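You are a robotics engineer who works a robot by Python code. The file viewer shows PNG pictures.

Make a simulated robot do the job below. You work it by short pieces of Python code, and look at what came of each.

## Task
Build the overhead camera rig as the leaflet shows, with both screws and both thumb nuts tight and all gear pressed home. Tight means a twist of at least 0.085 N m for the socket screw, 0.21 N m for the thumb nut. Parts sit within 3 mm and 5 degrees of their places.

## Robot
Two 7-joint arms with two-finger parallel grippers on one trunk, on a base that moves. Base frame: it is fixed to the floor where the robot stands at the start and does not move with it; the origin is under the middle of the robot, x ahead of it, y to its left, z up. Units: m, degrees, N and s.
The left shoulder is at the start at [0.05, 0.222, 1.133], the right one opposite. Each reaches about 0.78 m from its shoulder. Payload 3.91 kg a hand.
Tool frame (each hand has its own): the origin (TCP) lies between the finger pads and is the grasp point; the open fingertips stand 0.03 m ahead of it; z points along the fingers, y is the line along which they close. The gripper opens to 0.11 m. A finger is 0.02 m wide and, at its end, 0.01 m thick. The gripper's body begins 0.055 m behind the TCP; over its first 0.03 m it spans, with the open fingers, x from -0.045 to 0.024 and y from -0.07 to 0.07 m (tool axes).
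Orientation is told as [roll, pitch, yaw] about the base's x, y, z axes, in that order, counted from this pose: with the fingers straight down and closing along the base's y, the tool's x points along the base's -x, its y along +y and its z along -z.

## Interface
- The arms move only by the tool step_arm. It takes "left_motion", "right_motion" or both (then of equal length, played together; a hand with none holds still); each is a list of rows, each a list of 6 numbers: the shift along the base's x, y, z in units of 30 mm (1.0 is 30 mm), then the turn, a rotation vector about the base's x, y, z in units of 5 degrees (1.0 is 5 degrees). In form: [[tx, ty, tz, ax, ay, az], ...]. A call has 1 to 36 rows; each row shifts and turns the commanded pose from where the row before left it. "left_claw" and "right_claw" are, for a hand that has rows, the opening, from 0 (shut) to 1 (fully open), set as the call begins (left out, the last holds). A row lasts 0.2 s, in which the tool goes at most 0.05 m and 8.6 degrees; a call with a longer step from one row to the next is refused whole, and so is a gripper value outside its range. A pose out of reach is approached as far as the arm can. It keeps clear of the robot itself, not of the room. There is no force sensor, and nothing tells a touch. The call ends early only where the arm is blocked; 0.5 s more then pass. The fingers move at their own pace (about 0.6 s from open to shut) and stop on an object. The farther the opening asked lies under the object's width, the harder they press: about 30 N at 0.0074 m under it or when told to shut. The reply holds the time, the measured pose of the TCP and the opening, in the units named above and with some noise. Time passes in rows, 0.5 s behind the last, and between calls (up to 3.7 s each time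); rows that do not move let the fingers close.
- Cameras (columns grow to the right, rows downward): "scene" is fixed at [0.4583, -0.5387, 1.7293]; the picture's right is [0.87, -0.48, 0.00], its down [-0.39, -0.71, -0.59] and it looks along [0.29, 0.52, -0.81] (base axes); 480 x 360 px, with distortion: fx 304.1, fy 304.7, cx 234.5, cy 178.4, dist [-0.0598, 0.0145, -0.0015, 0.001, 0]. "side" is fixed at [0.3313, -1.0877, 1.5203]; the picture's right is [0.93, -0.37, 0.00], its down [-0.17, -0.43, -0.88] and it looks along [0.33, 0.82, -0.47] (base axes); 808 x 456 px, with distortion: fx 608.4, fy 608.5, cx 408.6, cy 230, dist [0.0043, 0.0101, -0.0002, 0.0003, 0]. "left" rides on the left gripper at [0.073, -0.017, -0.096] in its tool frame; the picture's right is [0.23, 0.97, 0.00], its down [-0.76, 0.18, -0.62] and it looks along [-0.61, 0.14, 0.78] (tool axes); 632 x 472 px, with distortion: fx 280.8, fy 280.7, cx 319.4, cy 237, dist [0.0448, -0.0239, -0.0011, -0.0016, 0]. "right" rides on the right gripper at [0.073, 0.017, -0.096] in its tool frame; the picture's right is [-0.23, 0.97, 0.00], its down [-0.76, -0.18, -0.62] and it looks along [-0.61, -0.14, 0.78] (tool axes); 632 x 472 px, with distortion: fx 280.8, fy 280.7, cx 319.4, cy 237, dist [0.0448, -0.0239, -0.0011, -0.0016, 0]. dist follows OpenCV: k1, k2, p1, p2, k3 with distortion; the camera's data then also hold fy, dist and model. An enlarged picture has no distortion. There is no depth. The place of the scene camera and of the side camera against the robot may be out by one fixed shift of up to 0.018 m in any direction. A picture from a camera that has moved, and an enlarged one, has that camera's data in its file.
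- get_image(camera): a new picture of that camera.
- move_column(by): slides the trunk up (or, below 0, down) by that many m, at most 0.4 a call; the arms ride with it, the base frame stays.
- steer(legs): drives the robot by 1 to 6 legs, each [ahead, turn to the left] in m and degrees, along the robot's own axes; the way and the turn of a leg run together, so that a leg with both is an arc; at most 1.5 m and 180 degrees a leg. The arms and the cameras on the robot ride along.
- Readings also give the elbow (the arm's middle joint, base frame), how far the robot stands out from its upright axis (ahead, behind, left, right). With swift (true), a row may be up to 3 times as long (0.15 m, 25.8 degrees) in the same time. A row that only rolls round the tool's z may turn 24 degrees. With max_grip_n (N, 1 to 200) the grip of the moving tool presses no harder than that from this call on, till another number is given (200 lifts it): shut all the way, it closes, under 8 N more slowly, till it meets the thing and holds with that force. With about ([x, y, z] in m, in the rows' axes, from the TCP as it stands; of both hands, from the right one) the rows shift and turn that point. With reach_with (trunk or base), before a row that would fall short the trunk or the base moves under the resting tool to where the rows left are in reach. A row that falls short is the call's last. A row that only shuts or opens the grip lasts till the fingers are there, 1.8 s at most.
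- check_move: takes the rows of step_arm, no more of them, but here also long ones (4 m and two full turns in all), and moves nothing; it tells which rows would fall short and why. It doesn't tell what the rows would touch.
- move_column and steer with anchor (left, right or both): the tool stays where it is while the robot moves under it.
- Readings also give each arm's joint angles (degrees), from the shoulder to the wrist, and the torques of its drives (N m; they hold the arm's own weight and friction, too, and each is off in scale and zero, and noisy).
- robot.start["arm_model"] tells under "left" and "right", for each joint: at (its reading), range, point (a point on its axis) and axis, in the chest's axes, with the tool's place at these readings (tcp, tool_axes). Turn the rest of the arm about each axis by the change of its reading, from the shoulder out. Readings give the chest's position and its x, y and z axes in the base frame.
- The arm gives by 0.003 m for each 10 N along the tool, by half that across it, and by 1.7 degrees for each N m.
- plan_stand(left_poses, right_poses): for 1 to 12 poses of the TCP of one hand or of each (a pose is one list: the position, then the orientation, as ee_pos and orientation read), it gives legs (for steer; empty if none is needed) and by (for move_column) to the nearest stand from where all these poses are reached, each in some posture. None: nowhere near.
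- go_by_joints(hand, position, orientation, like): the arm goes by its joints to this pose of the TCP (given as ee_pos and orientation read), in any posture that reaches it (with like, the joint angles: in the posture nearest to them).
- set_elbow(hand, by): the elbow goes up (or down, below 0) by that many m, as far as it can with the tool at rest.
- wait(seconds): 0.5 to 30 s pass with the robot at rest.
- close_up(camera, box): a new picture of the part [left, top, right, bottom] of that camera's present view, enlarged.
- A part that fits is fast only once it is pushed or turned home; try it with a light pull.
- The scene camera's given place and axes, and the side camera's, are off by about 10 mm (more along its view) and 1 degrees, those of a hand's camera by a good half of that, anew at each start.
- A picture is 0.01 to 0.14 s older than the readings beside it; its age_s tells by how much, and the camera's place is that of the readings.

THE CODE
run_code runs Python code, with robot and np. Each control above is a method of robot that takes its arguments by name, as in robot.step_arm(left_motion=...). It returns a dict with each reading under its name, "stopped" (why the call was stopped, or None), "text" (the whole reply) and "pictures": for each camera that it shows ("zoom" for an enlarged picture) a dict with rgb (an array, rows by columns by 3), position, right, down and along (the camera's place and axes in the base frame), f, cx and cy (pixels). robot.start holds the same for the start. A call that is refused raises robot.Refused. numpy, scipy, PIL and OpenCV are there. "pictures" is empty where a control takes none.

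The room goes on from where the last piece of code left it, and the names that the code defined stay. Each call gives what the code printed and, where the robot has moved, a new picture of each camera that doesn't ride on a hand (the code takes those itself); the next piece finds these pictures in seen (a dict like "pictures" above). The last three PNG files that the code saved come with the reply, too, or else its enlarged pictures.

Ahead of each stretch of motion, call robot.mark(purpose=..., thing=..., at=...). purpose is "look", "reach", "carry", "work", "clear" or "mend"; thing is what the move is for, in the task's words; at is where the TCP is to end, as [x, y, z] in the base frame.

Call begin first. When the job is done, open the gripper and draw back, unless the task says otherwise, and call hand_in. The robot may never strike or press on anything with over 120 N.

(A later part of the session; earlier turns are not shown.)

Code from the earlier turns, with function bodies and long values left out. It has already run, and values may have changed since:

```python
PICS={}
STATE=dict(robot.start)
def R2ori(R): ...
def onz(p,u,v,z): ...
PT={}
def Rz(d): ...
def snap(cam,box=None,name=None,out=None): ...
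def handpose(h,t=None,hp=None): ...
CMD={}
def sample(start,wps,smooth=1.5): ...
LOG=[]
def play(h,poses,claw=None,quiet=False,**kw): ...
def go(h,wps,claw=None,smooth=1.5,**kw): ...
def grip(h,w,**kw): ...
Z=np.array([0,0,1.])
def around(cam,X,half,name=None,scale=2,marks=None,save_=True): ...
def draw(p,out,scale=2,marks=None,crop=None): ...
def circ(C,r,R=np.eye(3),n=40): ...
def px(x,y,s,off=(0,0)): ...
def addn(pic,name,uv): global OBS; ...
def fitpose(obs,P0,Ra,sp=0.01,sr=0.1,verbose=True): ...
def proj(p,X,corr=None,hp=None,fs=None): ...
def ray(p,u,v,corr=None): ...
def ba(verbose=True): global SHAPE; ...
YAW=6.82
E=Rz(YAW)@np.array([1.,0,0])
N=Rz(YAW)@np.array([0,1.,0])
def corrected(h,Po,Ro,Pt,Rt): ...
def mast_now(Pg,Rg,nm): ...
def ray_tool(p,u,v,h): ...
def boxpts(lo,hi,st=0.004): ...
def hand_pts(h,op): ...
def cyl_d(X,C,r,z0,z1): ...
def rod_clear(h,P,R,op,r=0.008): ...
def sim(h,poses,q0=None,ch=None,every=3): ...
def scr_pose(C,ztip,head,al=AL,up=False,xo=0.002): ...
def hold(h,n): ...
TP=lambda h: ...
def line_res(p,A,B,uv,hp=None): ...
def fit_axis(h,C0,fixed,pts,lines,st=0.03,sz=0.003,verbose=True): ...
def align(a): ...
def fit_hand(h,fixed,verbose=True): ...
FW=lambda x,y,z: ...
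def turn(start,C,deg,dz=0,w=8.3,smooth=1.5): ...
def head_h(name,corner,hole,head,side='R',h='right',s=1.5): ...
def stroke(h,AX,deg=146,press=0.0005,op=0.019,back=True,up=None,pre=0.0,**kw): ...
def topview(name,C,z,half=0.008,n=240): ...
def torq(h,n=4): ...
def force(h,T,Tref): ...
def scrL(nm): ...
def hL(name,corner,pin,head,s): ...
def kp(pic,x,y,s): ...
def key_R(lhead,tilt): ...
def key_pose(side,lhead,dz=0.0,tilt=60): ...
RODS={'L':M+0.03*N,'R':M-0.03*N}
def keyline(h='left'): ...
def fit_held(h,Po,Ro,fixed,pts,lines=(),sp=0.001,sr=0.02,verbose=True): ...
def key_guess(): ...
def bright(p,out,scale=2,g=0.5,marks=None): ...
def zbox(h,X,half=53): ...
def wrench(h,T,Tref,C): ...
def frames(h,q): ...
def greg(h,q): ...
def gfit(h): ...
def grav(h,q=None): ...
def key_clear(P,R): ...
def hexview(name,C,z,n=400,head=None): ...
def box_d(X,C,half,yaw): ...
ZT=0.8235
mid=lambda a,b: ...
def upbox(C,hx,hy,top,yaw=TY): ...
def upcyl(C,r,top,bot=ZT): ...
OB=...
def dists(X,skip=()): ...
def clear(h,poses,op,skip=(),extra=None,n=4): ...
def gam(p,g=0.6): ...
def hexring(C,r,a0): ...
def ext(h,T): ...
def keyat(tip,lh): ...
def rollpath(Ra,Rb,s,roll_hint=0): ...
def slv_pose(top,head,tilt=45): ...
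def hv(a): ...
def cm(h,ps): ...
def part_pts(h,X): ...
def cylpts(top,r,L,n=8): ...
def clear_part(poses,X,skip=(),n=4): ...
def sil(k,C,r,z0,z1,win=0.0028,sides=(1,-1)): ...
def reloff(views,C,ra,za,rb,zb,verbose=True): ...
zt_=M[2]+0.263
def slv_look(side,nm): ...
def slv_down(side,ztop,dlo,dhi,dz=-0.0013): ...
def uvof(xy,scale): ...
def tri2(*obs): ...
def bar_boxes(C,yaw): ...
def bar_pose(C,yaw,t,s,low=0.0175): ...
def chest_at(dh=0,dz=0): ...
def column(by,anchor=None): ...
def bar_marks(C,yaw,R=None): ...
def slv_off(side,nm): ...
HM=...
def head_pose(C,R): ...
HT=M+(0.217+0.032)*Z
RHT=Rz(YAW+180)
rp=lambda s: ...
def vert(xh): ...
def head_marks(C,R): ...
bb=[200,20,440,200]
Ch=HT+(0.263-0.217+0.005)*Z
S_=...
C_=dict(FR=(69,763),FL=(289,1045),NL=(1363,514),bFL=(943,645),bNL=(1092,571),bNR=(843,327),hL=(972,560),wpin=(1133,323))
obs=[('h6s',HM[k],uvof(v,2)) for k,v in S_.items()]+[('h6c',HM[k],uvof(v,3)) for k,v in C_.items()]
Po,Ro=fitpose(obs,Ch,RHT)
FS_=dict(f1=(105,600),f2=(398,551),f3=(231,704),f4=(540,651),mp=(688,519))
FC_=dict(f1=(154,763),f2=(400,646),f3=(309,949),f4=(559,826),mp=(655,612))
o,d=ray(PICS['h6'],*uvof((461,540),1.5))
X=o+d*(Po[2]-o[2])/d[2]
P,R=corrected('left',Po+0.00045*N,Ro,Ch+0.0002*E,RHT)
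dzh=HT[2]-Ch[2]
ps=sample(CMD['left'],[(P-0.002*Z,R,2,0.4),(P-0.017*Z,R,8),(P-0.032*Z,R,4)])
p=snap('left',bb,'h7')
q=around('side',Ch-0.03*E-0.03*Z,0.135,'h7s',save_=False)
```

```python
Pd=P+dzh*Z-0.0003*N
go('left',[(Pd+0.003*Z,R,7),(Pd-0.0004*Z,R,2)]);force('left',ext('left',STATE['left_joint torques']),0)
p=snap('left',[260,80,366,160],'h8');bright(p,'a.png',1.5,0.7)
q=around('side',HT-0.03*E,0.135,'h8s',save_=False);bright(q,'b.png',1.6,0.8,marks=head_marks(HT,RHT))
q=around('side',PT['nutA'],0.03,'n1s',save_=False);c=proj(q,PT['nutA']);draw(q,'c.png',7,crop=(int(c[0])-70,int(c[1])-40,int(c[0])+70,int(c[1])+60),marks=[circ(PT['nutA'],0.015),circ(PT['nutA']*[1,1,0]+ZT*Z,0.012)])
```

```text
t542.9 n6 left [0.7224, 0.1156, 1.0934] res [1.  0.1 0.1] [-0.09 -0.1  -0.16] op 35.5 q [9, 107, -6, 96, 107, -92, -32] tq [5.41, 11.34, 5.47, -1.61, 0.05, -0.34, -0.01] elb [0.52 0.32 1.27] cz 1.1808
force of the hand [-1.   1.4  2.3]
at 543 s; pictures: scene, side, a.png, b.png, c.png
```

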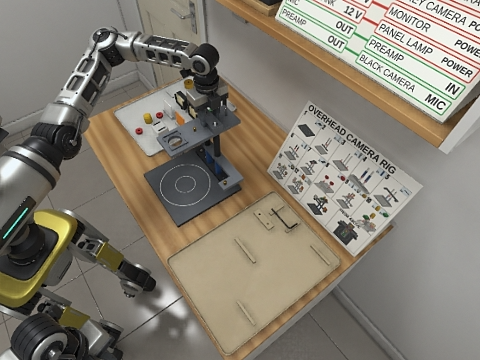

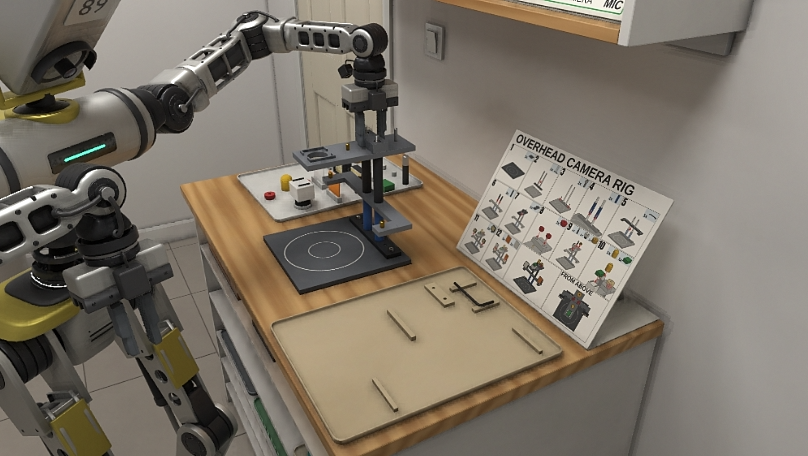

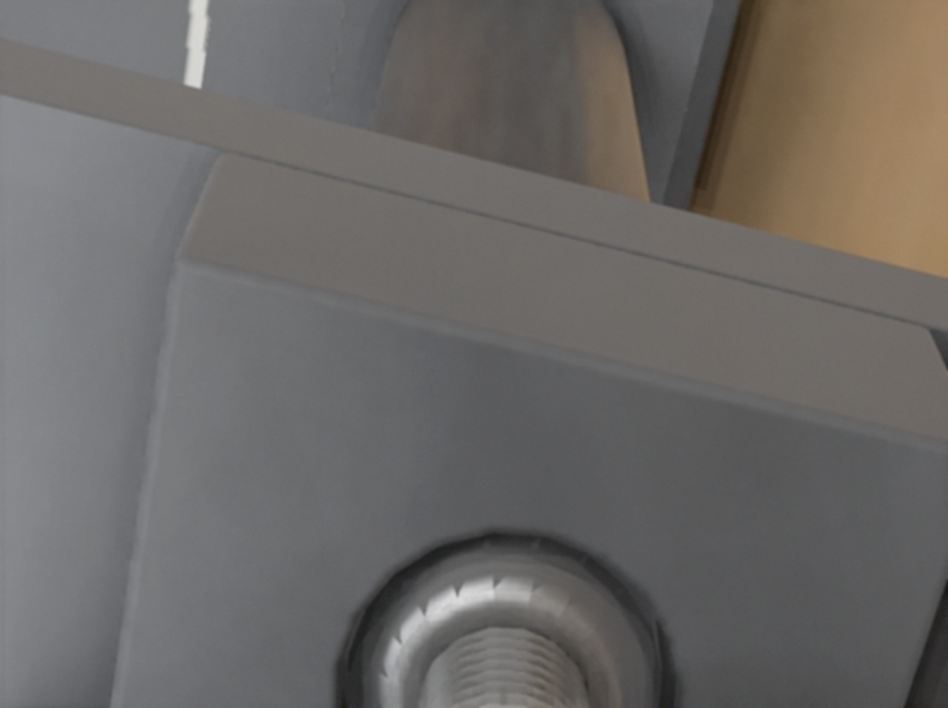

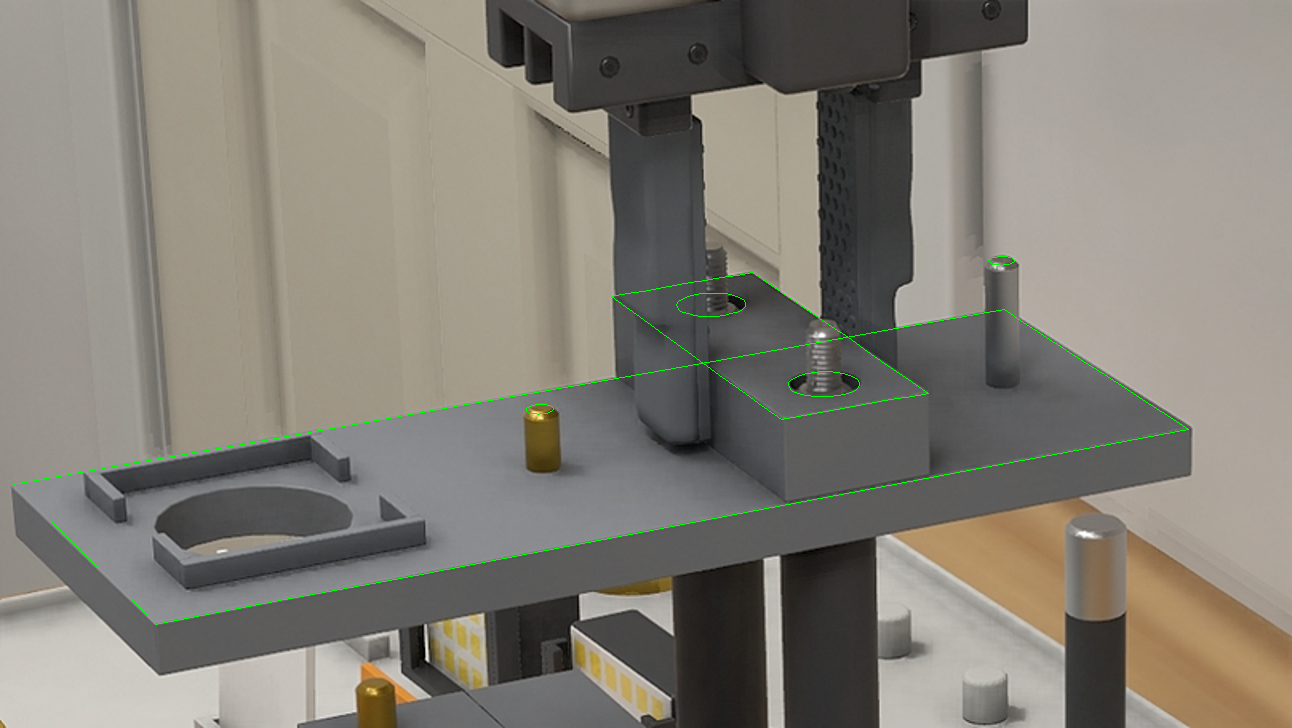

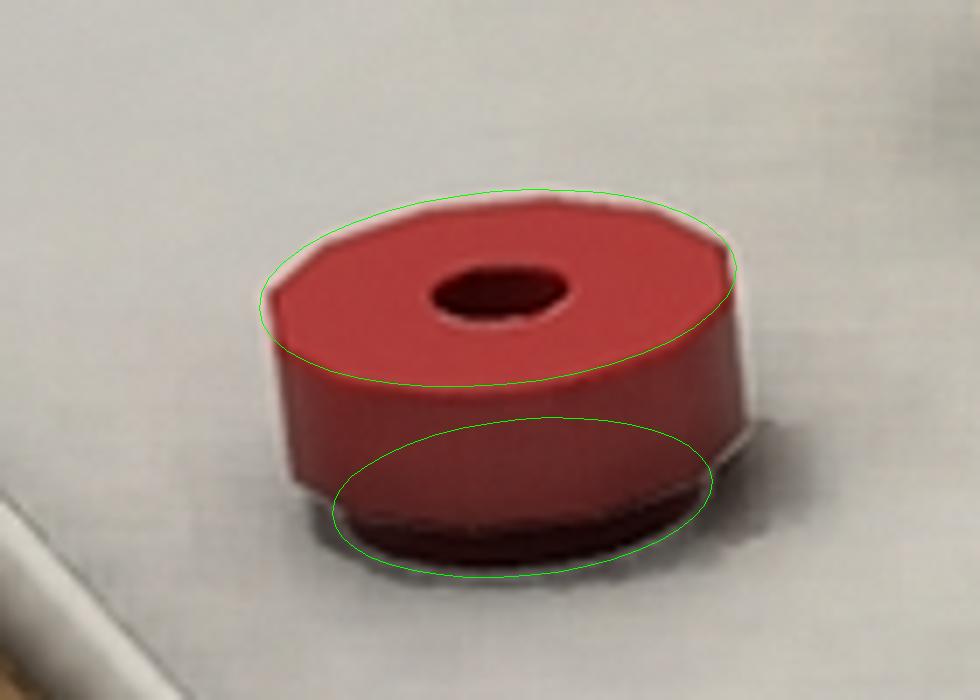

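```python
for l in LOG:
    if 150<l[2]['t']<350: print(l[0],l[2]['t'],np.round(l[1][0],4),np.round(R2ori(l[1][1]),0),round(l[2][l[0]+'_joint angles'][6]),l[2][l[0]+'_opening'],l[2][l[0]+'_joint torques'][6])
```

```text
right 152.4 [0.7382 0.023  0.8719] [  0. -15. 170.] -129 0.0192 -0.01
right 157.5 [0.7277 0.0222 0.8715] [ -0. -15.  24.] 47 0.0088 0.01
right 162.4 [0.7382 0.023  0.8718] [  0. -15. 170.] -129 0.0189 -0.02
right 165.6 [0.7332 0.0187 0.8716] [  0. -15.  97.] -49 0.0082 0.01
right 168.0 [0.7277 0.0222 0.8714] [  0. -15.  24.] 47 0.008 0.01
right 171.1 [0.7332 0.0187 0.8716] [  0. -15.  97.] -49 0.0192 -0.08
right 172.1 [0.7332 0.0187 0.8708] [  0. -15.  97.] -49 0.0086 -0.04
right 173.4 [0.7308 0.019  0.8708] [  0. -15.  72.] -16 0.0082 -0.01
right 174.6 [0.7289 0.0204 0.8708] [  0. -15.  47.] 17 0.0082 0.09
right 178.8 [0.7332 0.0187 0.8714] [  0. -15.  97.] -48 0.0189 -0.12
right 181.9 [0.7277 0.0222 0.8714] [  0. -15.  24.] 47 0.009 0.02
right 184.9 [ 0.7629 -0.1348  0.8691] [  0. -15.  17.] 33 0.0218 -0.03
right 185.7 [ 0.7629 -0.1348  0.8691] [  0. -15.  17.] 33 0.0086 -0.03
right 189.7 [0.7066 0.2058 0.8909] [ -0. -15. -20.] 95 0.0085 -0.06
right 191.4 [0.7077 0.2062 0.8744] [ -0. -15. -20.] 94 0.0086 -0.03
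right 193.9 [0.7077 0.2062 0.8649] [ -0. -15. -20.] 94 0.0085 -0.05
right 196.6 [0.7077 0.2062 0.8569] [ -0. -15. -20.] 93 0.0085 -0.03
right 198.7 [0.7077 0.2062 0.8746] [ -0. -15. -20.] 94 0.0085 -0.09
right 199.9 [0.7081 0.2062 0.8774] [ -0. -15. -20.] 94 0.0147 -0.02
right 200.5 [0.7081 0.2062 0.8774] [ -0. -15. -20.] 94 0.0084 -0.05
right 201.9 [0.7081 0.2062 0.8604] [ -0. -15. -20.] 93 0.0084 -0.08
right 204.0 [0.7081 0.2062 0.8759] [ -0. -15. -20.] 93 0.0084 0.04
right 207.3 [0.5173 0.0747 1.0412] [ -0. -10.  17.] 93 0.0206 -0.11
left 216.8 [0.7063 0.2048 0.8886] [  0. -15. -10.] 41 0.0196 -0.05
left 218.1 [0.7073 0.2044 0.8766] [  0. -15. -10.] 40 0.0196 0.04
left 223.4 [0.7184 0.2058 0.8748] [   0.  -15. -156.] -136 0.0088 0.04
left 228.2 [0.7073 0.2044 0.8762] [  0. -15. -10.] 41 0.0184 0.03
left 233.4 [0.7184 0.2058 0.875 ] [   0.  -15. -156.] -135 0.0087 -0.04
left 238.3 [0.7073 0.2044 0.8758] [  0. -15. -10.] 41 0.0187 -0.03
left 243.4 [0.7184 0.2058 0.8753] [   0.  -15. -156.] -135 0.0081 -0.01
left 248.2 [0.7073 0.2044 0.8756] [  0. -15. -10.] 41 0.0198 0.01
left 253.3 [0.7184 0.2058 0.8751] [   0.  -15. -156.] -135 0.009 0.05
left 258.0 [0.7073 0.2044 0.8753] [  0. -15. -10.] 41 0.019 0.01
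left 263.2 [0.7184 0.2058 0.8748] [   0.  -15. -156.] -135 0.0082 -0.01
left 267.7 [0.7073 0.2044 0.8751] [  0. -15. -10.] 41 0.0193 0.01
left 272.9 [0.7184 0.2058 0.8746] [   0.  -15. -156.] -135 0.0087 -0.04
left 277.6 [0.7073 0.2044 0.8749] [  0. -15. -10.] 41 0.0188 0.04
left 282.8 [0.7184 0.2058 0.8744] [   0.  -15. -156.] -135 0.0089 -0.05
left 287.7 [0.7073 0.2044 0.8746] [  0. -15. -10.] 41 0.0187 -0.04
left 293.1 [0.7184 0.2058 0.8741] [   0.  -15. -156.] -135 0.0085 0.02
left 298.0 [0.7073 0.2044 0.8744] [  0. -15. -10.] 41 0.0196 0.03
left 303.1 [0.7184 0.2058 0.8739] [   0.  -15. -156.] -135 0.0088 -0.03
left 308.0 [0.7073 0.2044 0.8742] [  0. -15. -10.] 41 0.0185 0.06
left 313.1 [0.7184 0.2058 0.8737] [   0.  -15. -156.] -135 0.0073 -0.05
left 318.0 [0.7073 0.2044 0.8739] [  0. -15. -10.] 42 0.0185 -0.05
left 323.3 [0.7184 0.2058 0.8734] [   0.  -15. -156.] -135 0.0086 -0.05
left 328.2 [0.7073 0.2044 0.8737] [  0. -15. -10.] 42 0.0194 0.03
left 333.5 [0.7184 0.2058 0.8732] [   0.  -15. -156.] -135 0.0076 -0.03
left 338.5 [0.7073 0.2044 0.8735] [  0. -15. -10.] 42 0.0185 -0.04
left 343.7 [0.7184 0.2058 0.8731] [   0.  -15. -156.] -134 0.0078 -0.19
left 348.6 [0.7073 0.2044 0.8733] [  0. -15. -10.] 42 0.0188 0.02
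at 543 s; pictures: none, as the robot has not moved
```

```python
def hb(c,h): return ('b',HT+RHT@np.array(c),np.array(h),YAW+180)
OB.update(head=hb((0.04,0,-0.026),(.124,.046,.006)),hblock=hb((0,0,-0.01),(.018,.046,.01)),wpin=hb((-.06,0,-0.005),(.004,.004,.015)),mpin=hb((.055,0,-0.013),(.004,.004,.007)),frame=hb((.125,0,-0.017),(.028,.031,.003)))
OB['rodL']=upcyl(RODS['L'],0.004,zt_);OB['rodR']=upcyl(RODS['R'],0.004,zt_)
# the nut's flats, from its corners in the side picture
q=PICS['n1s'];c=proj(q,PT['nutA']);off=np.array([int(c[0])-70,int(c[1])-40])
V=np.array([onz(q,*(np.array(v)/7+off-0.5),0.8378) for v in[(270,292),(323,245),(425,210),(548,198),(660,210),(728,245)]]);c0=onz(q,*(np.array((500,292))/7+off-0.5),0.8378)
print(c0,PT['nutA'],np.round(np.linalg.norm(V-c0,axis=1)*1000,1),np.round(np.degrees(np.arctan2((V-c0)[:,1],(V-c0)[:,0]))%30,0))
def nut_pose(top,xh): return np.array(top)+(0.03-0.011)*Z,vert(xh)
P,R=CMD['left'];Pg,Rg=nut_pose(PT['nutA'],-80)
wps=[(P+0.045*Z,R,22),(np.array([0.70,0.2,1.14]),vert(130),35,8.2),(np.array([0.60,0.37,1.04]),vert(210),40,8.2),(Pg+0.05*Z,vert(280),35,8.2)]
ps=[CMD['left']]*1+sample(CMD['left'],wps);clear('left',ps[4:],0.05,n=6);q=sim('left',ps,every=4);cm('left',ps)
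Ph,Rh=nut_pose(RODS['R']+(0.263+0.014+0.004)*Z,-80)
B=[(Pg,Rg,20),(Pg+0.08*Z,Rg,30),(np.array([0.62,0.33,1.13]),Rg,42),(Ph+0.018*Z+0.09*N,Rg,42),(Ph+0.016*Z+0.01*N,Rg,35),(Ph,Rh,10)]
ps2=sample(ps[-1],B);sim('left',ps2,q,every=4);cm('left',ps+ps2)
```

```text
[0.5346 0.4341 0.8378] [0.5344 0.4335 0.8384] [14.7 14.7 14.5 14.4 14.8 15.1] [ 9. 10.  9.  8.  7.  7.]
clear: rodL 21.5@0, foam 23.3@22, hblock 28.4@0, camera 31.7@19, wpin 35.1@0, mpin 37.2@0
0 [  9. 107.  -6.  96. 107. -92. -32.] err 0.0 elb [0.53 0.33 1.27] wr [0.72 0.11 1.28]
4 [ 19. 110.  -9.  94. 110. -99. -26.] err 0.0 elb [0.51 0.34 1.28] wr [0.72 0.14 1.33]
8 [ 42. 122. -40. 100. 114. -92.  -5.] err 0.0 elb [0.45 0.37 1.3 ] wr [0.69 0.22 1.32]
12 [ 49. 134. -60. 107. 116. -80.  16.] err 0.0 elb [0.38 0.39 1.32] wr [0.65 0.29 1.28]
16 [ 51. 143. -77. 109. 116. -70.  36.] err 0.0 elb [0.33 0.39 1.33] wr [0.61 0.36 1.24]
20 [ 114.  144.  -89.  109.   76. -112.   67.] err 54.5 elb [0.31 0.42 1.09] wr [0.58 0.39 1.18]
24 [  42.  140. -106.  108.  124.  -38.   82.] err 0.0 elb [0.36 0.38 1.34] wr [0.54 0.42 1.12]
26 [  42.  138. -111.  107.  125.  -34.   89.] err 0.0 elb [0.37 0.39 1.33] wr [0.53 0.43 1.1 ]
check (x1): every row is in reach
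0 [  42.  137. -111.  106.  125.  -33.   90.] err 0.0 elb [0.37 0.39 1.33] wr [0.53 0.43 1.09]
4 [  42.  138. -110.  107.  125.  -34.   89.] err 0.0 elb [0.37 0.39 1.33] wr [0.53 0.43 1.1 ]
7 [ 13. 144. -93. 107. 161. -42.  70.] err 65.1 elb [0.42 0.3  1.4 ] wr [0.58 0.41 1.19]
8 [ 83. 144. -80. 111.  97. -94. 115.] err 0.0 elb [0.3  0.43 1.21] wr [0.58 0.38 1.23]
12 [  71.  123.  -54.  103.  105. -106.  132.] err 0.0 elb [0.41 0.41 1.24] wr [0.65 0.28 1.33]
16 [  17.  100.    3.   92.  101. -110.  149.] err 0.0 elb [0.53 0.33 1.24] wr [0.72 0.14 1.34]
20 [ -8. 110.  15.  91. 110. -96. 153.] err 0.0 elb [0.54 0.3  1.28] wr [0.73 0.08 1.32]
check (x2): left hand would fall short: row 18, 19, 20, 21, 22 (row 18: joint 2, 5 at its end (1 is at the shoulder); short by 0.047 m and 1.0 degrees; another posture of the arm reaches the last pose; with reach_with the robot looks for a place from which the rows are in reach)
at 543 s; pictures: scene, side
```

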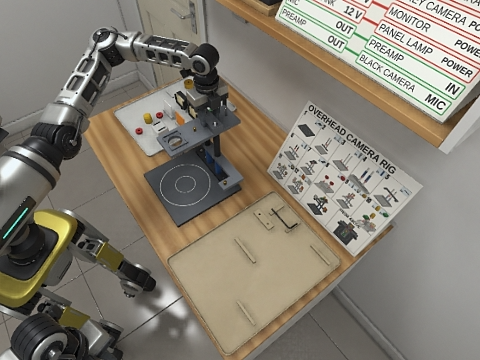

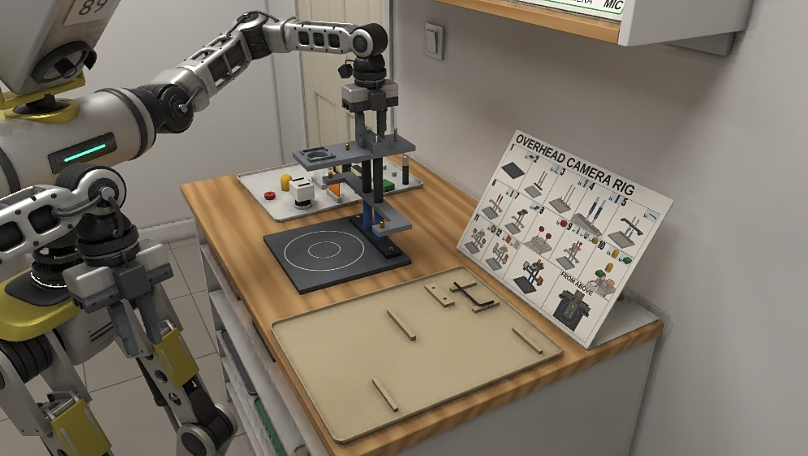

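```python
wps=[(P+0.045*Z,R,22),(np.array([0.72,0.22,1.135]),vert(130),35,8.2),(np.array([0.68,0.42,1.02]),vert(205),42,8.2),(np.array([0.57,0.45,0.94]),vert(262),35,8.2),(Pg+0.05*Z,vert(280),35,8.2)]
ps=[CMD['left']]*1+sample(CMD['left'],wps);clear('left',ps[4:],0.05,n=6);q=sim('left',ps,every=4);cm('left',ps)
B=[(Pg,Rg,20),(Pg+0.085*Z,Rg,30),(np.array([0.66,0.44,0.98]),Rg,42),(np.array([0.72,0.32,1.11]),Rg,42),(Ph+0.018*Z+0.1*N,Rg,42),(Ph+0.016*Z+0.01*N,Rg,35),(Ph,Rh,10)]
ps2=sample(ps[-1],B);sim('left',ps2,q,every=4);cm('left',ps+ps2)
```

```text
clear: rodL 19.1@1, foam 23.3@21, hblock 26.1@1, wpin 33.7@0, mpin 39.9@0, nutA 40.6@22
0 [  9. 107.  -6.  96. 107. -92. -32.] err 0.0 elb [0.53 0.33 1.27] wr [0.72 0.11 1.28]
4 [ 19. 110. -10.  93. 109. -99. -27.] err 0.0 elb [0.51 0.34 1.28] wr [0.72 0.15 1.33]
8 [ 40. 119. -41.  92. 112. -92. -11.] err 0.0 elb [0.46 0.37 1.29] wr [0.72 0.24 1.31]
12 [ 46. 127. -63.  91. 115. -80.   7.] err 0.0 elb [0.42 0.39 1.3 ] wr [0.7  0.33 1.26]
16 [ 49. 129. -80.  84. 119. -71.  24.] err 0.0 elb [0.4  0.39 1.3 ] wr [0.68 0.42 1.21]
20 [ 48. 136. -94.  94. 122. -57.  52.] err 0.0 elb [0.37 0.4  1.31] wr [0.62 0.44 1.16]
24 [  46.  139. -107.  103.  124.  -41.   80.] err 0.0 elb [0.36 0.39 1.32] wr [0.55 0.44 1.12]
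26 [  43.  138. -111.  107.  124.  -35.   90.] err 0.0 elb [0.37 0.39 1.33] wr [0.53 0.43 1.1 ]
check (x1): every row is in reach
0 [  44.  137. -112.  106.  124.  -34.   91.] err 0.0 elb [0.37 0.39 1.32] wr [0.53 0.43 1.09]
4 [  43.  138. -111.  107.  124.  -34.   90.] err 0.0 elb [0.37 0.39 1.33] wr [0.53 0.43 1.09]
8 [ 39. 132. -92.  89. 131. -54.  90.] err 0.0 elb [0.4  0.38 1.32] wr [0.64 0.44 1.16]
12 [ 27. 133. -63.  86. 132. -70. 103.] err 0.0 elb [0.43 0.35 1.35] wr [0.71 0.35 1.27]
16 [ 12. 137. -36.  92. 137. -76. 122.] err 0.0 elb [0.45 0.3  1.39] wr [0.72 0.21 1.33]
20 [ -6. 140. -16.  90. 142. -73. 134.] err 0.0 elb [0.49 0.24 1.4 ] wr [0.73 0.09 1.33]
22 [ -8. 139. -16.  91. 142. -71. 135.] err 0.0 elb [0.49 0.23 1.4 ] wr [0.73 0.08 1.32]
check (x2): every row is in reach
at 543 s; pictures: scene, side
```

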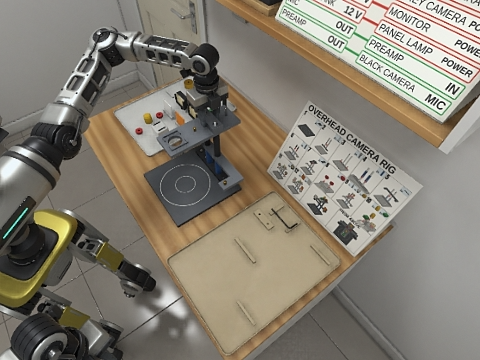

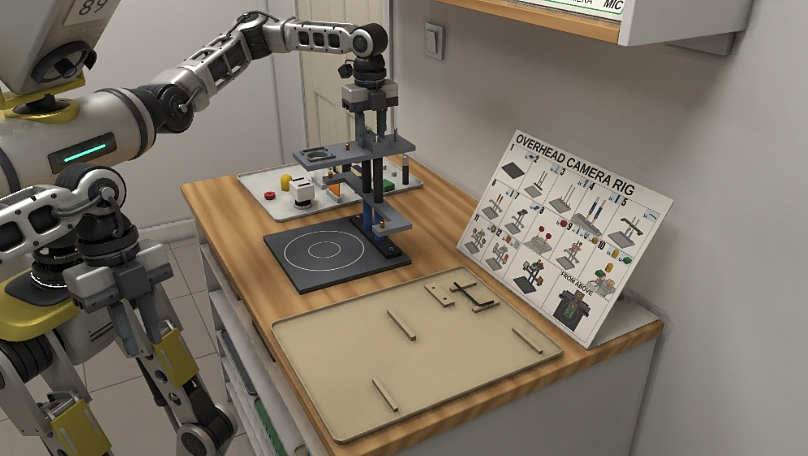

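```python
NUT={'A':np.array([0.5345,0.4339,0.8378]),'B':np.array([*PT['nutB'][:2],0.8378])}
Pg,Rg=nut_pose(NUT['A'],293)
wps=[(P+0.048*Z,R,22),(np.array([0.72,0.22,1.138]),vert(132),35,8.3),(np.array([0.68,0.42,1.02]),vert(212),42,8.3),(np.array([0.57,0.445,0.945]),vert(275),35,8.3),(Pg+0.045*Z,Rg,35,8.3)]
ps=[CMD['left']]*1+sample(CMD['left'],wps);clear('left',ps[4:],0.048,n=4);cm('left',ps)
robot.mark(purpose='reach',thing='first thumb nut',at=list(Pg))
play('left',ps+[ps[-1]],claw=0.048)
def gon(C,r,a0,n=12): return np.array([C+r*hv(a0+360/n*i) for i in range(n+1)])
p=around('left',NUT['A'],0.04,'n2',save_=False);bright(p,'a.png',1.5,0.7,marks=[gon(NUT['A'],0.0147,8),circ(NUT['A'],0.0043)])
q=around('side',HT-0.03*E,0.135,'h9s',save_=False);bright(q,'b.png',2,0.8,marks=head_marks(HT,RHT)+[circ(RODS[s]+0.263*Z,0.003) for s in 'LR'])
p=snap('left',None,'n2f');bright(p,'c.png',2,0.7)
```

```text
clear: foam 19.1@23, rodL 19.8@1, hblock 28.9@2, wpin 31.7@0
check (x1): every row is in reach
t549.4 n30 left [0.5365, 0.434, 0.9026] res [2.  0.1 0.8] [-0.14 -0.17  0.4 ] op 47.5 q [38, 136, -111, 106, 131, -31, 99] tq [-4.32, 8.06, 2.24, -1.66, -0.03, 0.1, 0.04] elb [0.38 0.38 1.33] cz 1.179
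at 549 s; pictures: scene, side, a.png, b.png, c.png
```

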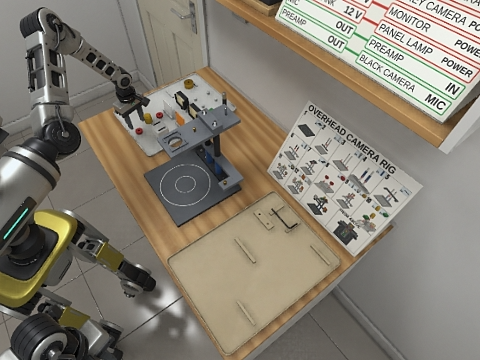

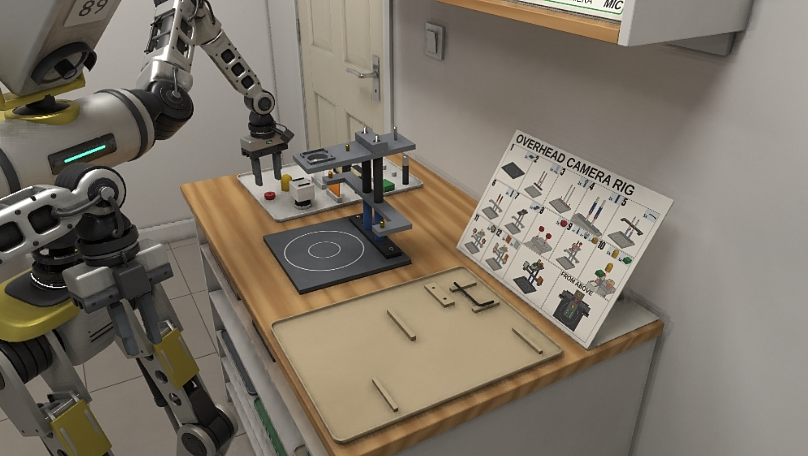

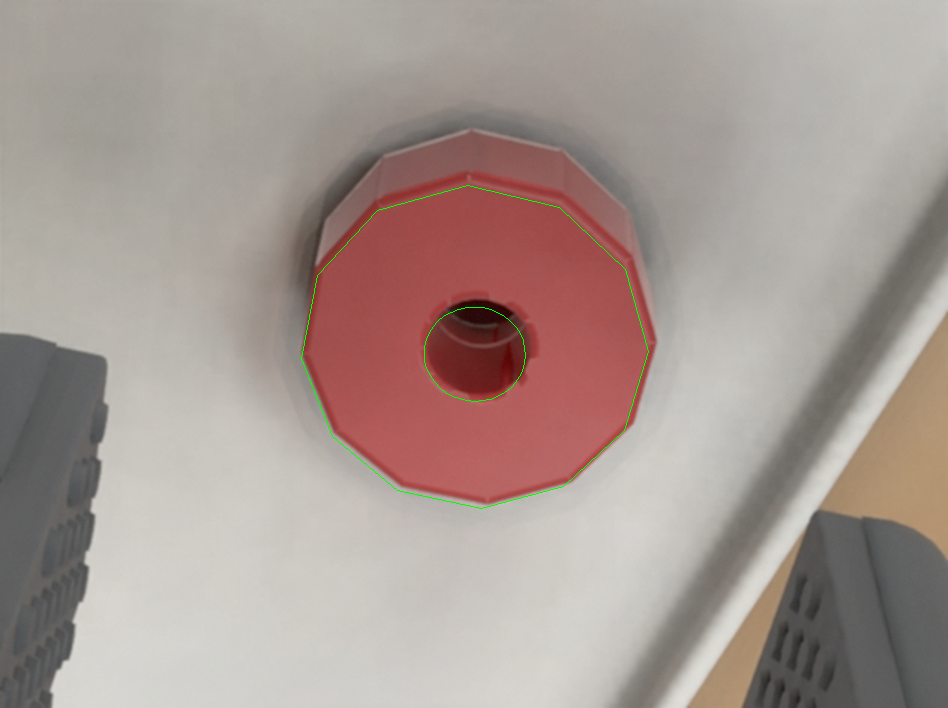

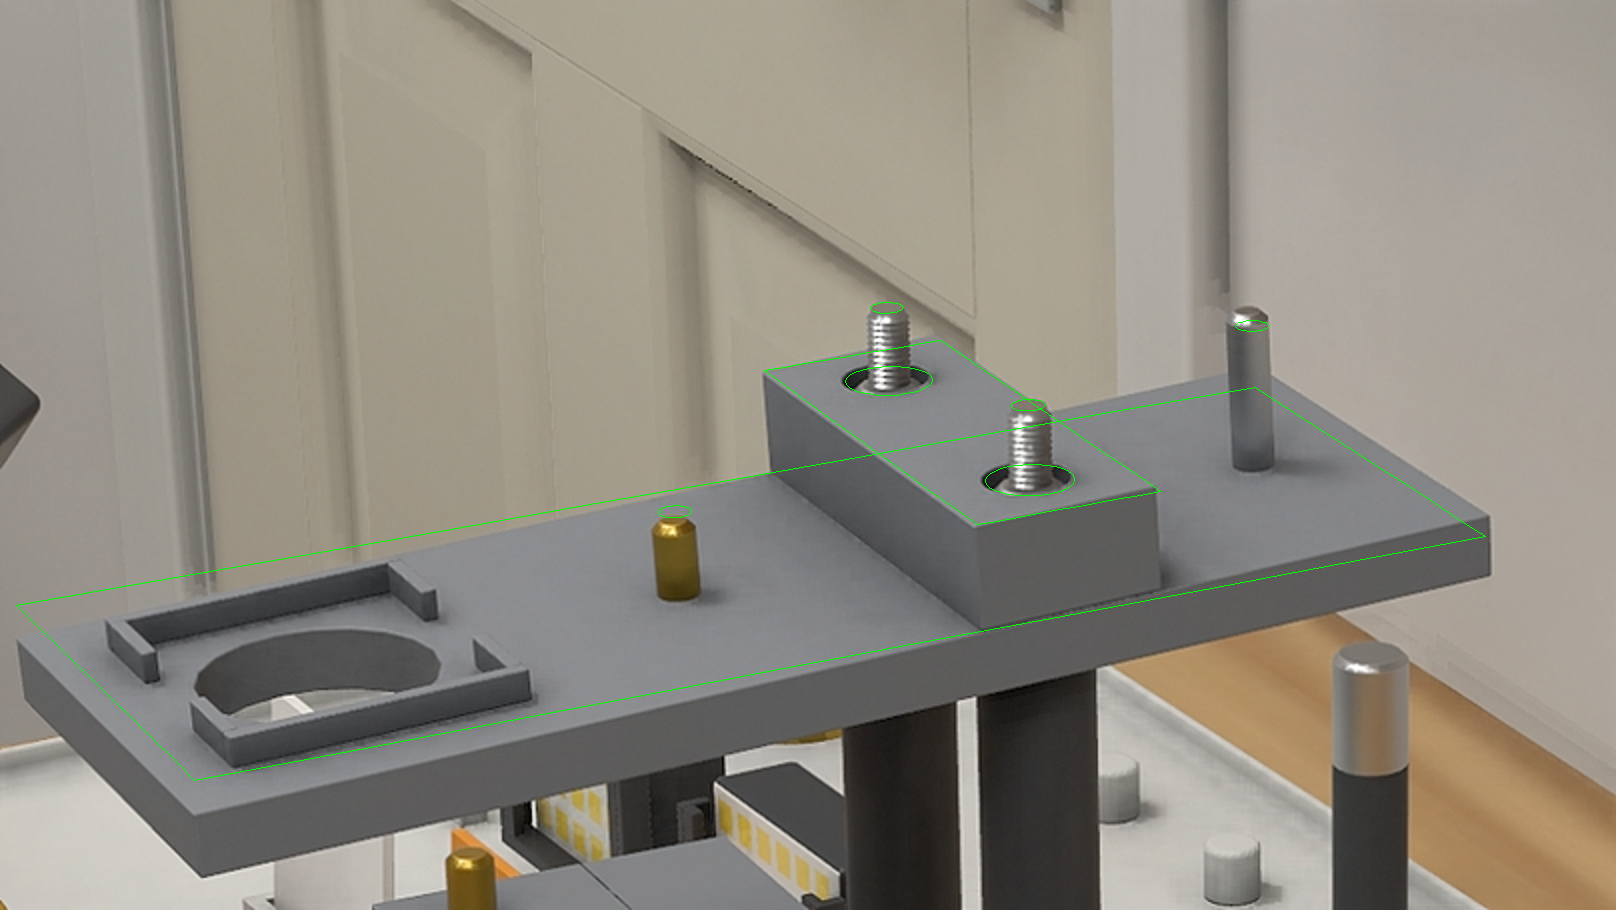

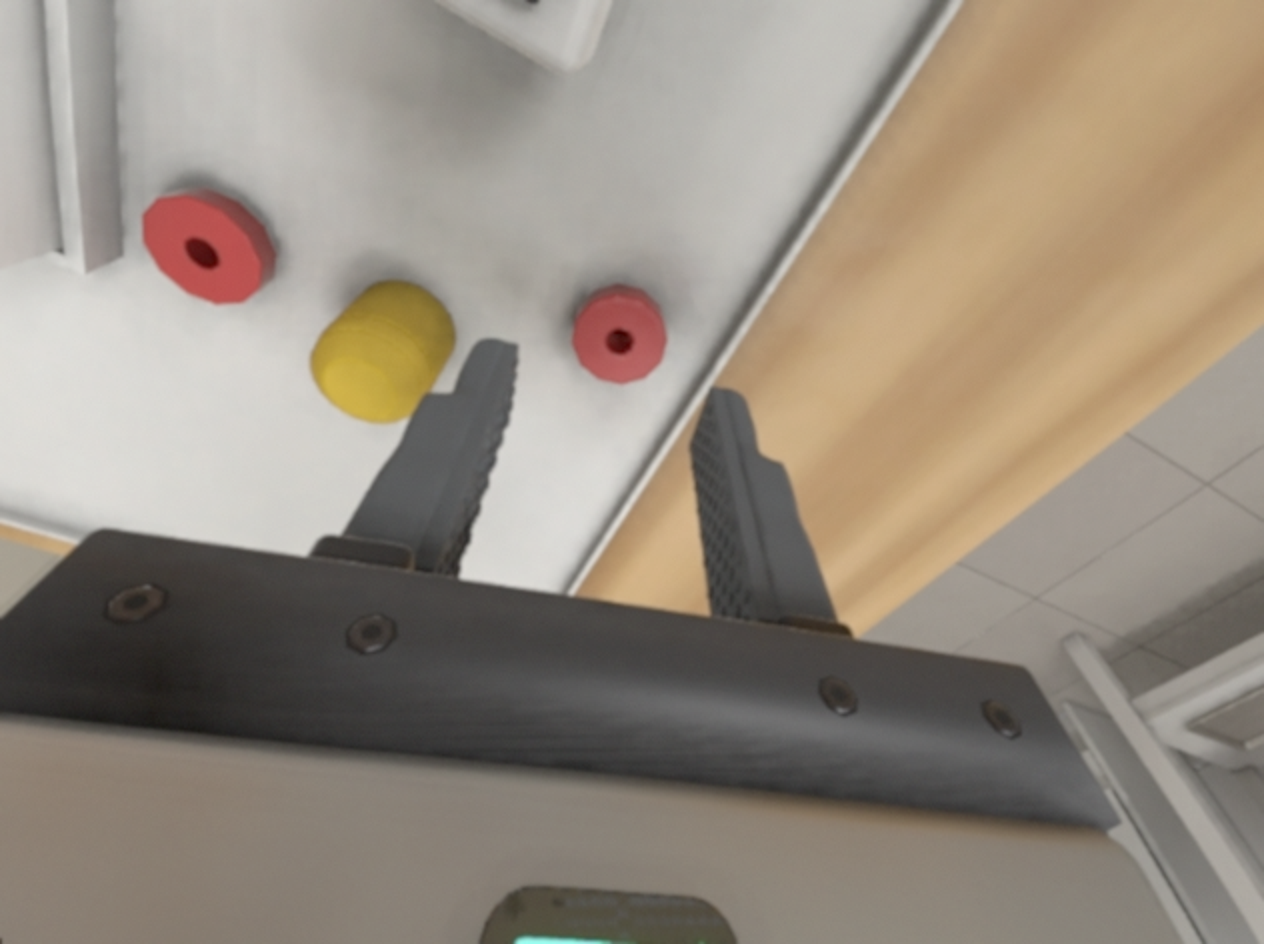

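```python
def in_tool(k,uv,zt):
    "the point of a hand picture, in the tool's axes, at tool depth zt"
    p=dict(PICS[k]);p['hand']=(np.zeros(3),np.eye(3));o,d=ray(p,*uv);return o+d*(zt-o[2])/d[2]
Xt=in_tool('n2',uvof((479,346),1.5),0.0644);print('nut in tool',np.round(Xt*1000,2))
rim=[in_tool('n2f',uvof(v,2),0.0644+0.014) for v in[(760,290),(640,470)]];u=(rim[1]-rim[0])/np.linalg.norm(rim[1]-rim[0]);print('rim dist',np.linalg.norm(np.cross(Xt+np.array([0,0,.014])-rim[0],u)),u)
Xb=in_tool('n2f',uvof((202,253),2),0.0644);print('nutB',CMD['left'][0]+CMD['left'][1]@Xb-(CMD['left'][0]+CMD['left'][1]@Xt)+NUT['A'],NUT['B'])
```

```text
nut in tool [ 0.13  2.13 64.4 ]
rim dist 0.03418906167476705 [-0.969  -0.2469  0.    ]
nutB [0.6427 0.4816 0.8378] [0.6417 0.4815 0.8378]
at 549 s; pictures: none, as the robot has not moved
```

```python
Pg2=Pg+0.0012*Rg[:,1]
go('left',[(Pg2+0.02*Z,Rg,12),(Pg2+0.003*Z,Rg,10),(Pg2,Rg,3)],claw=0.036)
bn=[250,150,356,230];p=snap('left',bn,'n3');bright(p,'a.png',1.5,0.7)
```

```text
t551.1 n7 left [0.5362, 0.4321, 0.8562] res [ 2.8 -1.3 -0.6] [-0.14 -0.17  0.4 ] op 35.7 q [41, 128, -117, 103, 130, -24, 100] tq [-3.34, 8.83, 1.67, -1.93, 0.05, -0.07, -0.05] elb [0.41 0.39 1.3 ] cz 1.179
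at 551 s; pictures: scene, side, a.png
```

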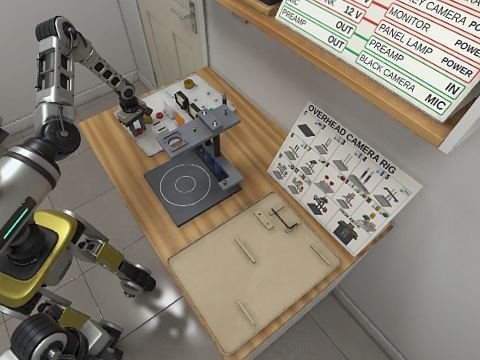

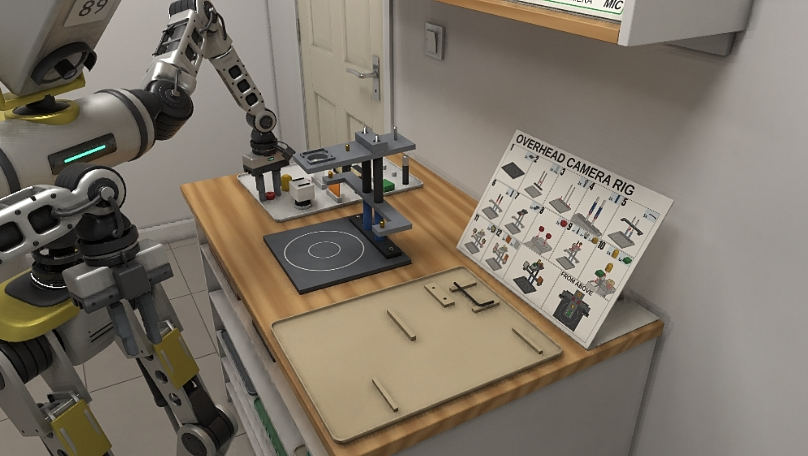

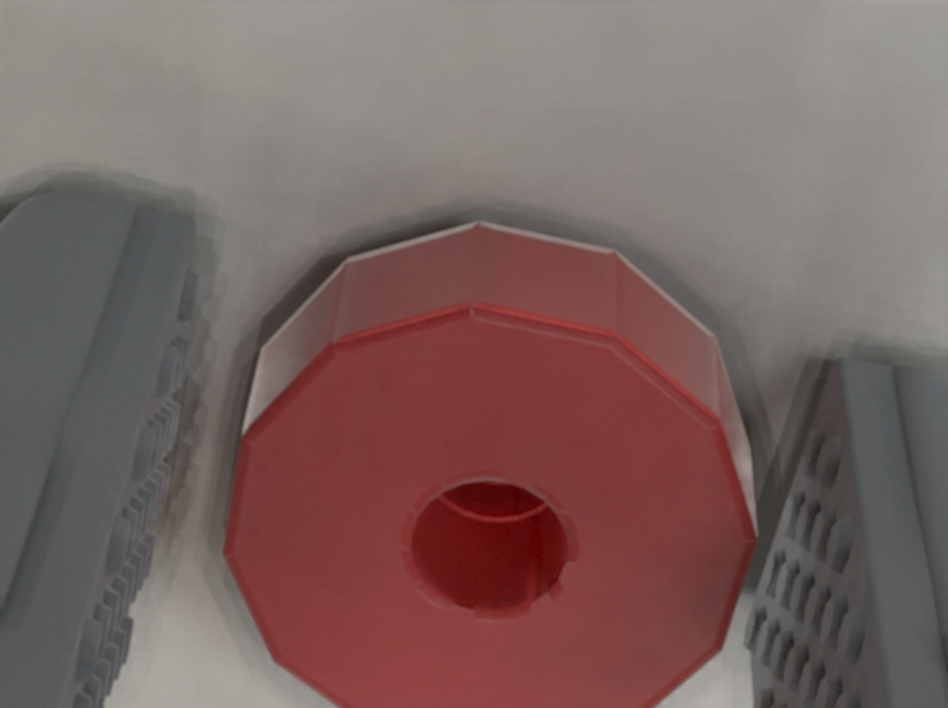

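```python
V=np.array([in_tool('n3',uvof(v,1.5),0.019) for v in[(472,305),(616,335),(718,420),(756,540),(722,650),(275,662),(225,553),(243,436),(334,343)]])
def circfit(V):
    A=np.c_[2*V[:,:2],np.ones(len(V))];x=np.linalg.lstsq(A,(V[:,:2]**2).sum(1),rcond=None)[0];return x[:2],np.sqrt(x[2]+x[:2]@x[:2])
c,r=circfit(V);print(c*1000,r*1000,np.round(np.degrees(np.arctan2(V[:,1]-c[1],V[:,0]-c[0]))%30,1),in_tool('n3',uvof((489,545),1.5),0.019)*1000)
```

```text
[-0.8782  0.9197] 15.047568850116502 [14.8 14.6 13.8 15.2 15.2 14.4 14.8 14.9 15. ] [-0.8381  0.8571 19.    ]
at 551 s; pictures: none, as the robot has not moved
```

```python
Pg3=Pg2+Rg@np.array([-0.0006,0.0008,0])
play('left',[(Pg3,Rg)]*2,quiet=True)
grip('left',0.0,max_grip_n=12)
bn=[250,165,356,245];snap('left',bn,'n4')
OB.pop('nutA');XP=part_pts('left',cylpts(NUT['A'],0.015,0.014,3))
Ph,Rh=nut_pose(RODS['R']+(0.263+0.014+0.003)*Z,293)
B=[(Pg3+0.01*Z,Rg,10),(Pg3+0.085*Z,Rg,30),(np.array([0.66,0.44,0.985]),Rg,42),(np.array([0.72,0.32,1.115]),Rg,42),(Ph+0.018*Z+0.1*N,Rg,42),(Ph+0.016*Z+0.01*N,Rg,35),(Ph+0.005*Z,Rh,12),(Ph,Rh,5)]
ps=sample(CMD['left'],B);clear('left',ps[1:],0.029);clear_part(ps[1:-3],XP,skip=('table',));cm('left',ps)
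```

```text
t552.4 n1 left [0.5349, 0.4331, 0.8557] res [ 2.5 -0.6 -1.1] [-0.14 -0.17  0.4 ] op 29.2 q [41, 129, -117, 103, 130, -24, 100] tq [-3.65, 8.15, 1.6, -1.65, 0.01, 0.02, 0.0] elb [0.41 0.39 1.3 ] cz 1.1789
clear: rodR 12.2@19, hblock 20.0@19, table 22.5@0, rodL 23.9@15
part clear: rodR 17.2@16, rodL 19.8@15, hblock 31.2@16, foam 40.5@0
check (x1): every row is in reach
at 552 s; pictures: scene, side, 631_zoom.png
```

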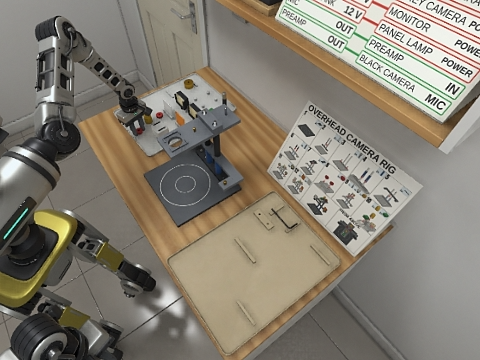

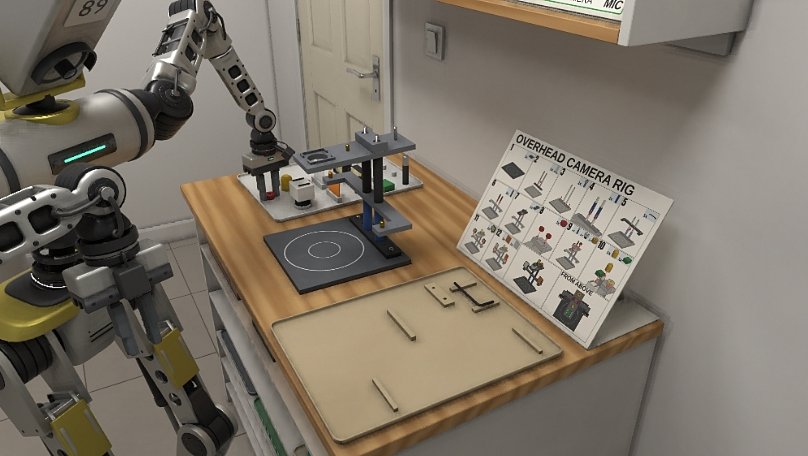

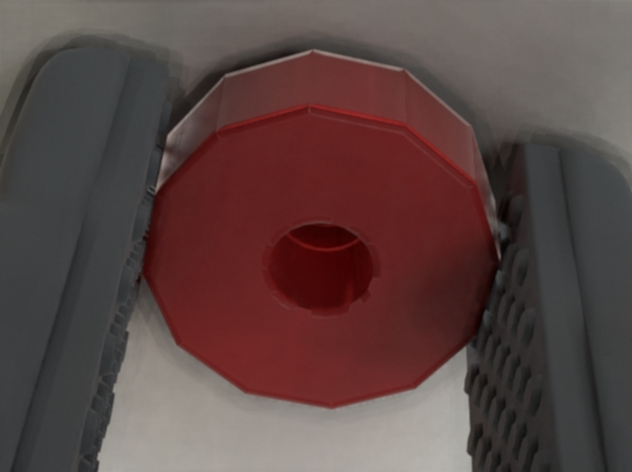

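```python
robot.mark(purpose='carry',thing='first thumb nut onto the right stud',at=list(Ph-0.005*Z))
play('left',ps+[ps[-1]])
tip=RODS['R']+0.263*Z
p=snap('left',[225,130,385,250],'n5');bright(p,'a.png',1.5,0.7,marks=[circ(tip,0.003),circ(tip-0.014*Z,0.008)])
q=around('side',tip,0.03,'n5s',save_=False);c=proj(q,tip);draw(dict(q,rgb=gam(q,0.7)),'b.png',5,crop=(int(c[0])-120,int(c[1])-90,int(c[0])+120,int(c[1])+70),marks=[circ(tip,0.003),gon(tip+0.017*Z,0.015,8),circ(tip+0.003*Z,0.011)])
q=around('scene',tip,0.03,'n5c',save_=False);c=proj(q,tip);draw(dict(q,rgb=gam(q,0.7)),'c.png',6,crop=(int(c[0])-90,int(c[1])-70,int(c[0])+90,int(c[1])+60),marks=[gon(tip+0.017*Z,0.015,8)])
```

```text
t556.9 n22 left [0.7274, 0.0845, 1.1318] res [1.1 0.1 1.4] [-0.14 -0.17  0.4 ] op 29.2 q [-6, 133, -10, 91, 134, -76, 154] tq [7.29, 8.45, 3.56, -3.33, -0.04, 0.04, -0.04] elb [0.5  0.25 1.38] cz 1.1786
at 557 s; pictures: scene, side, a.png, b.png, c.png
```

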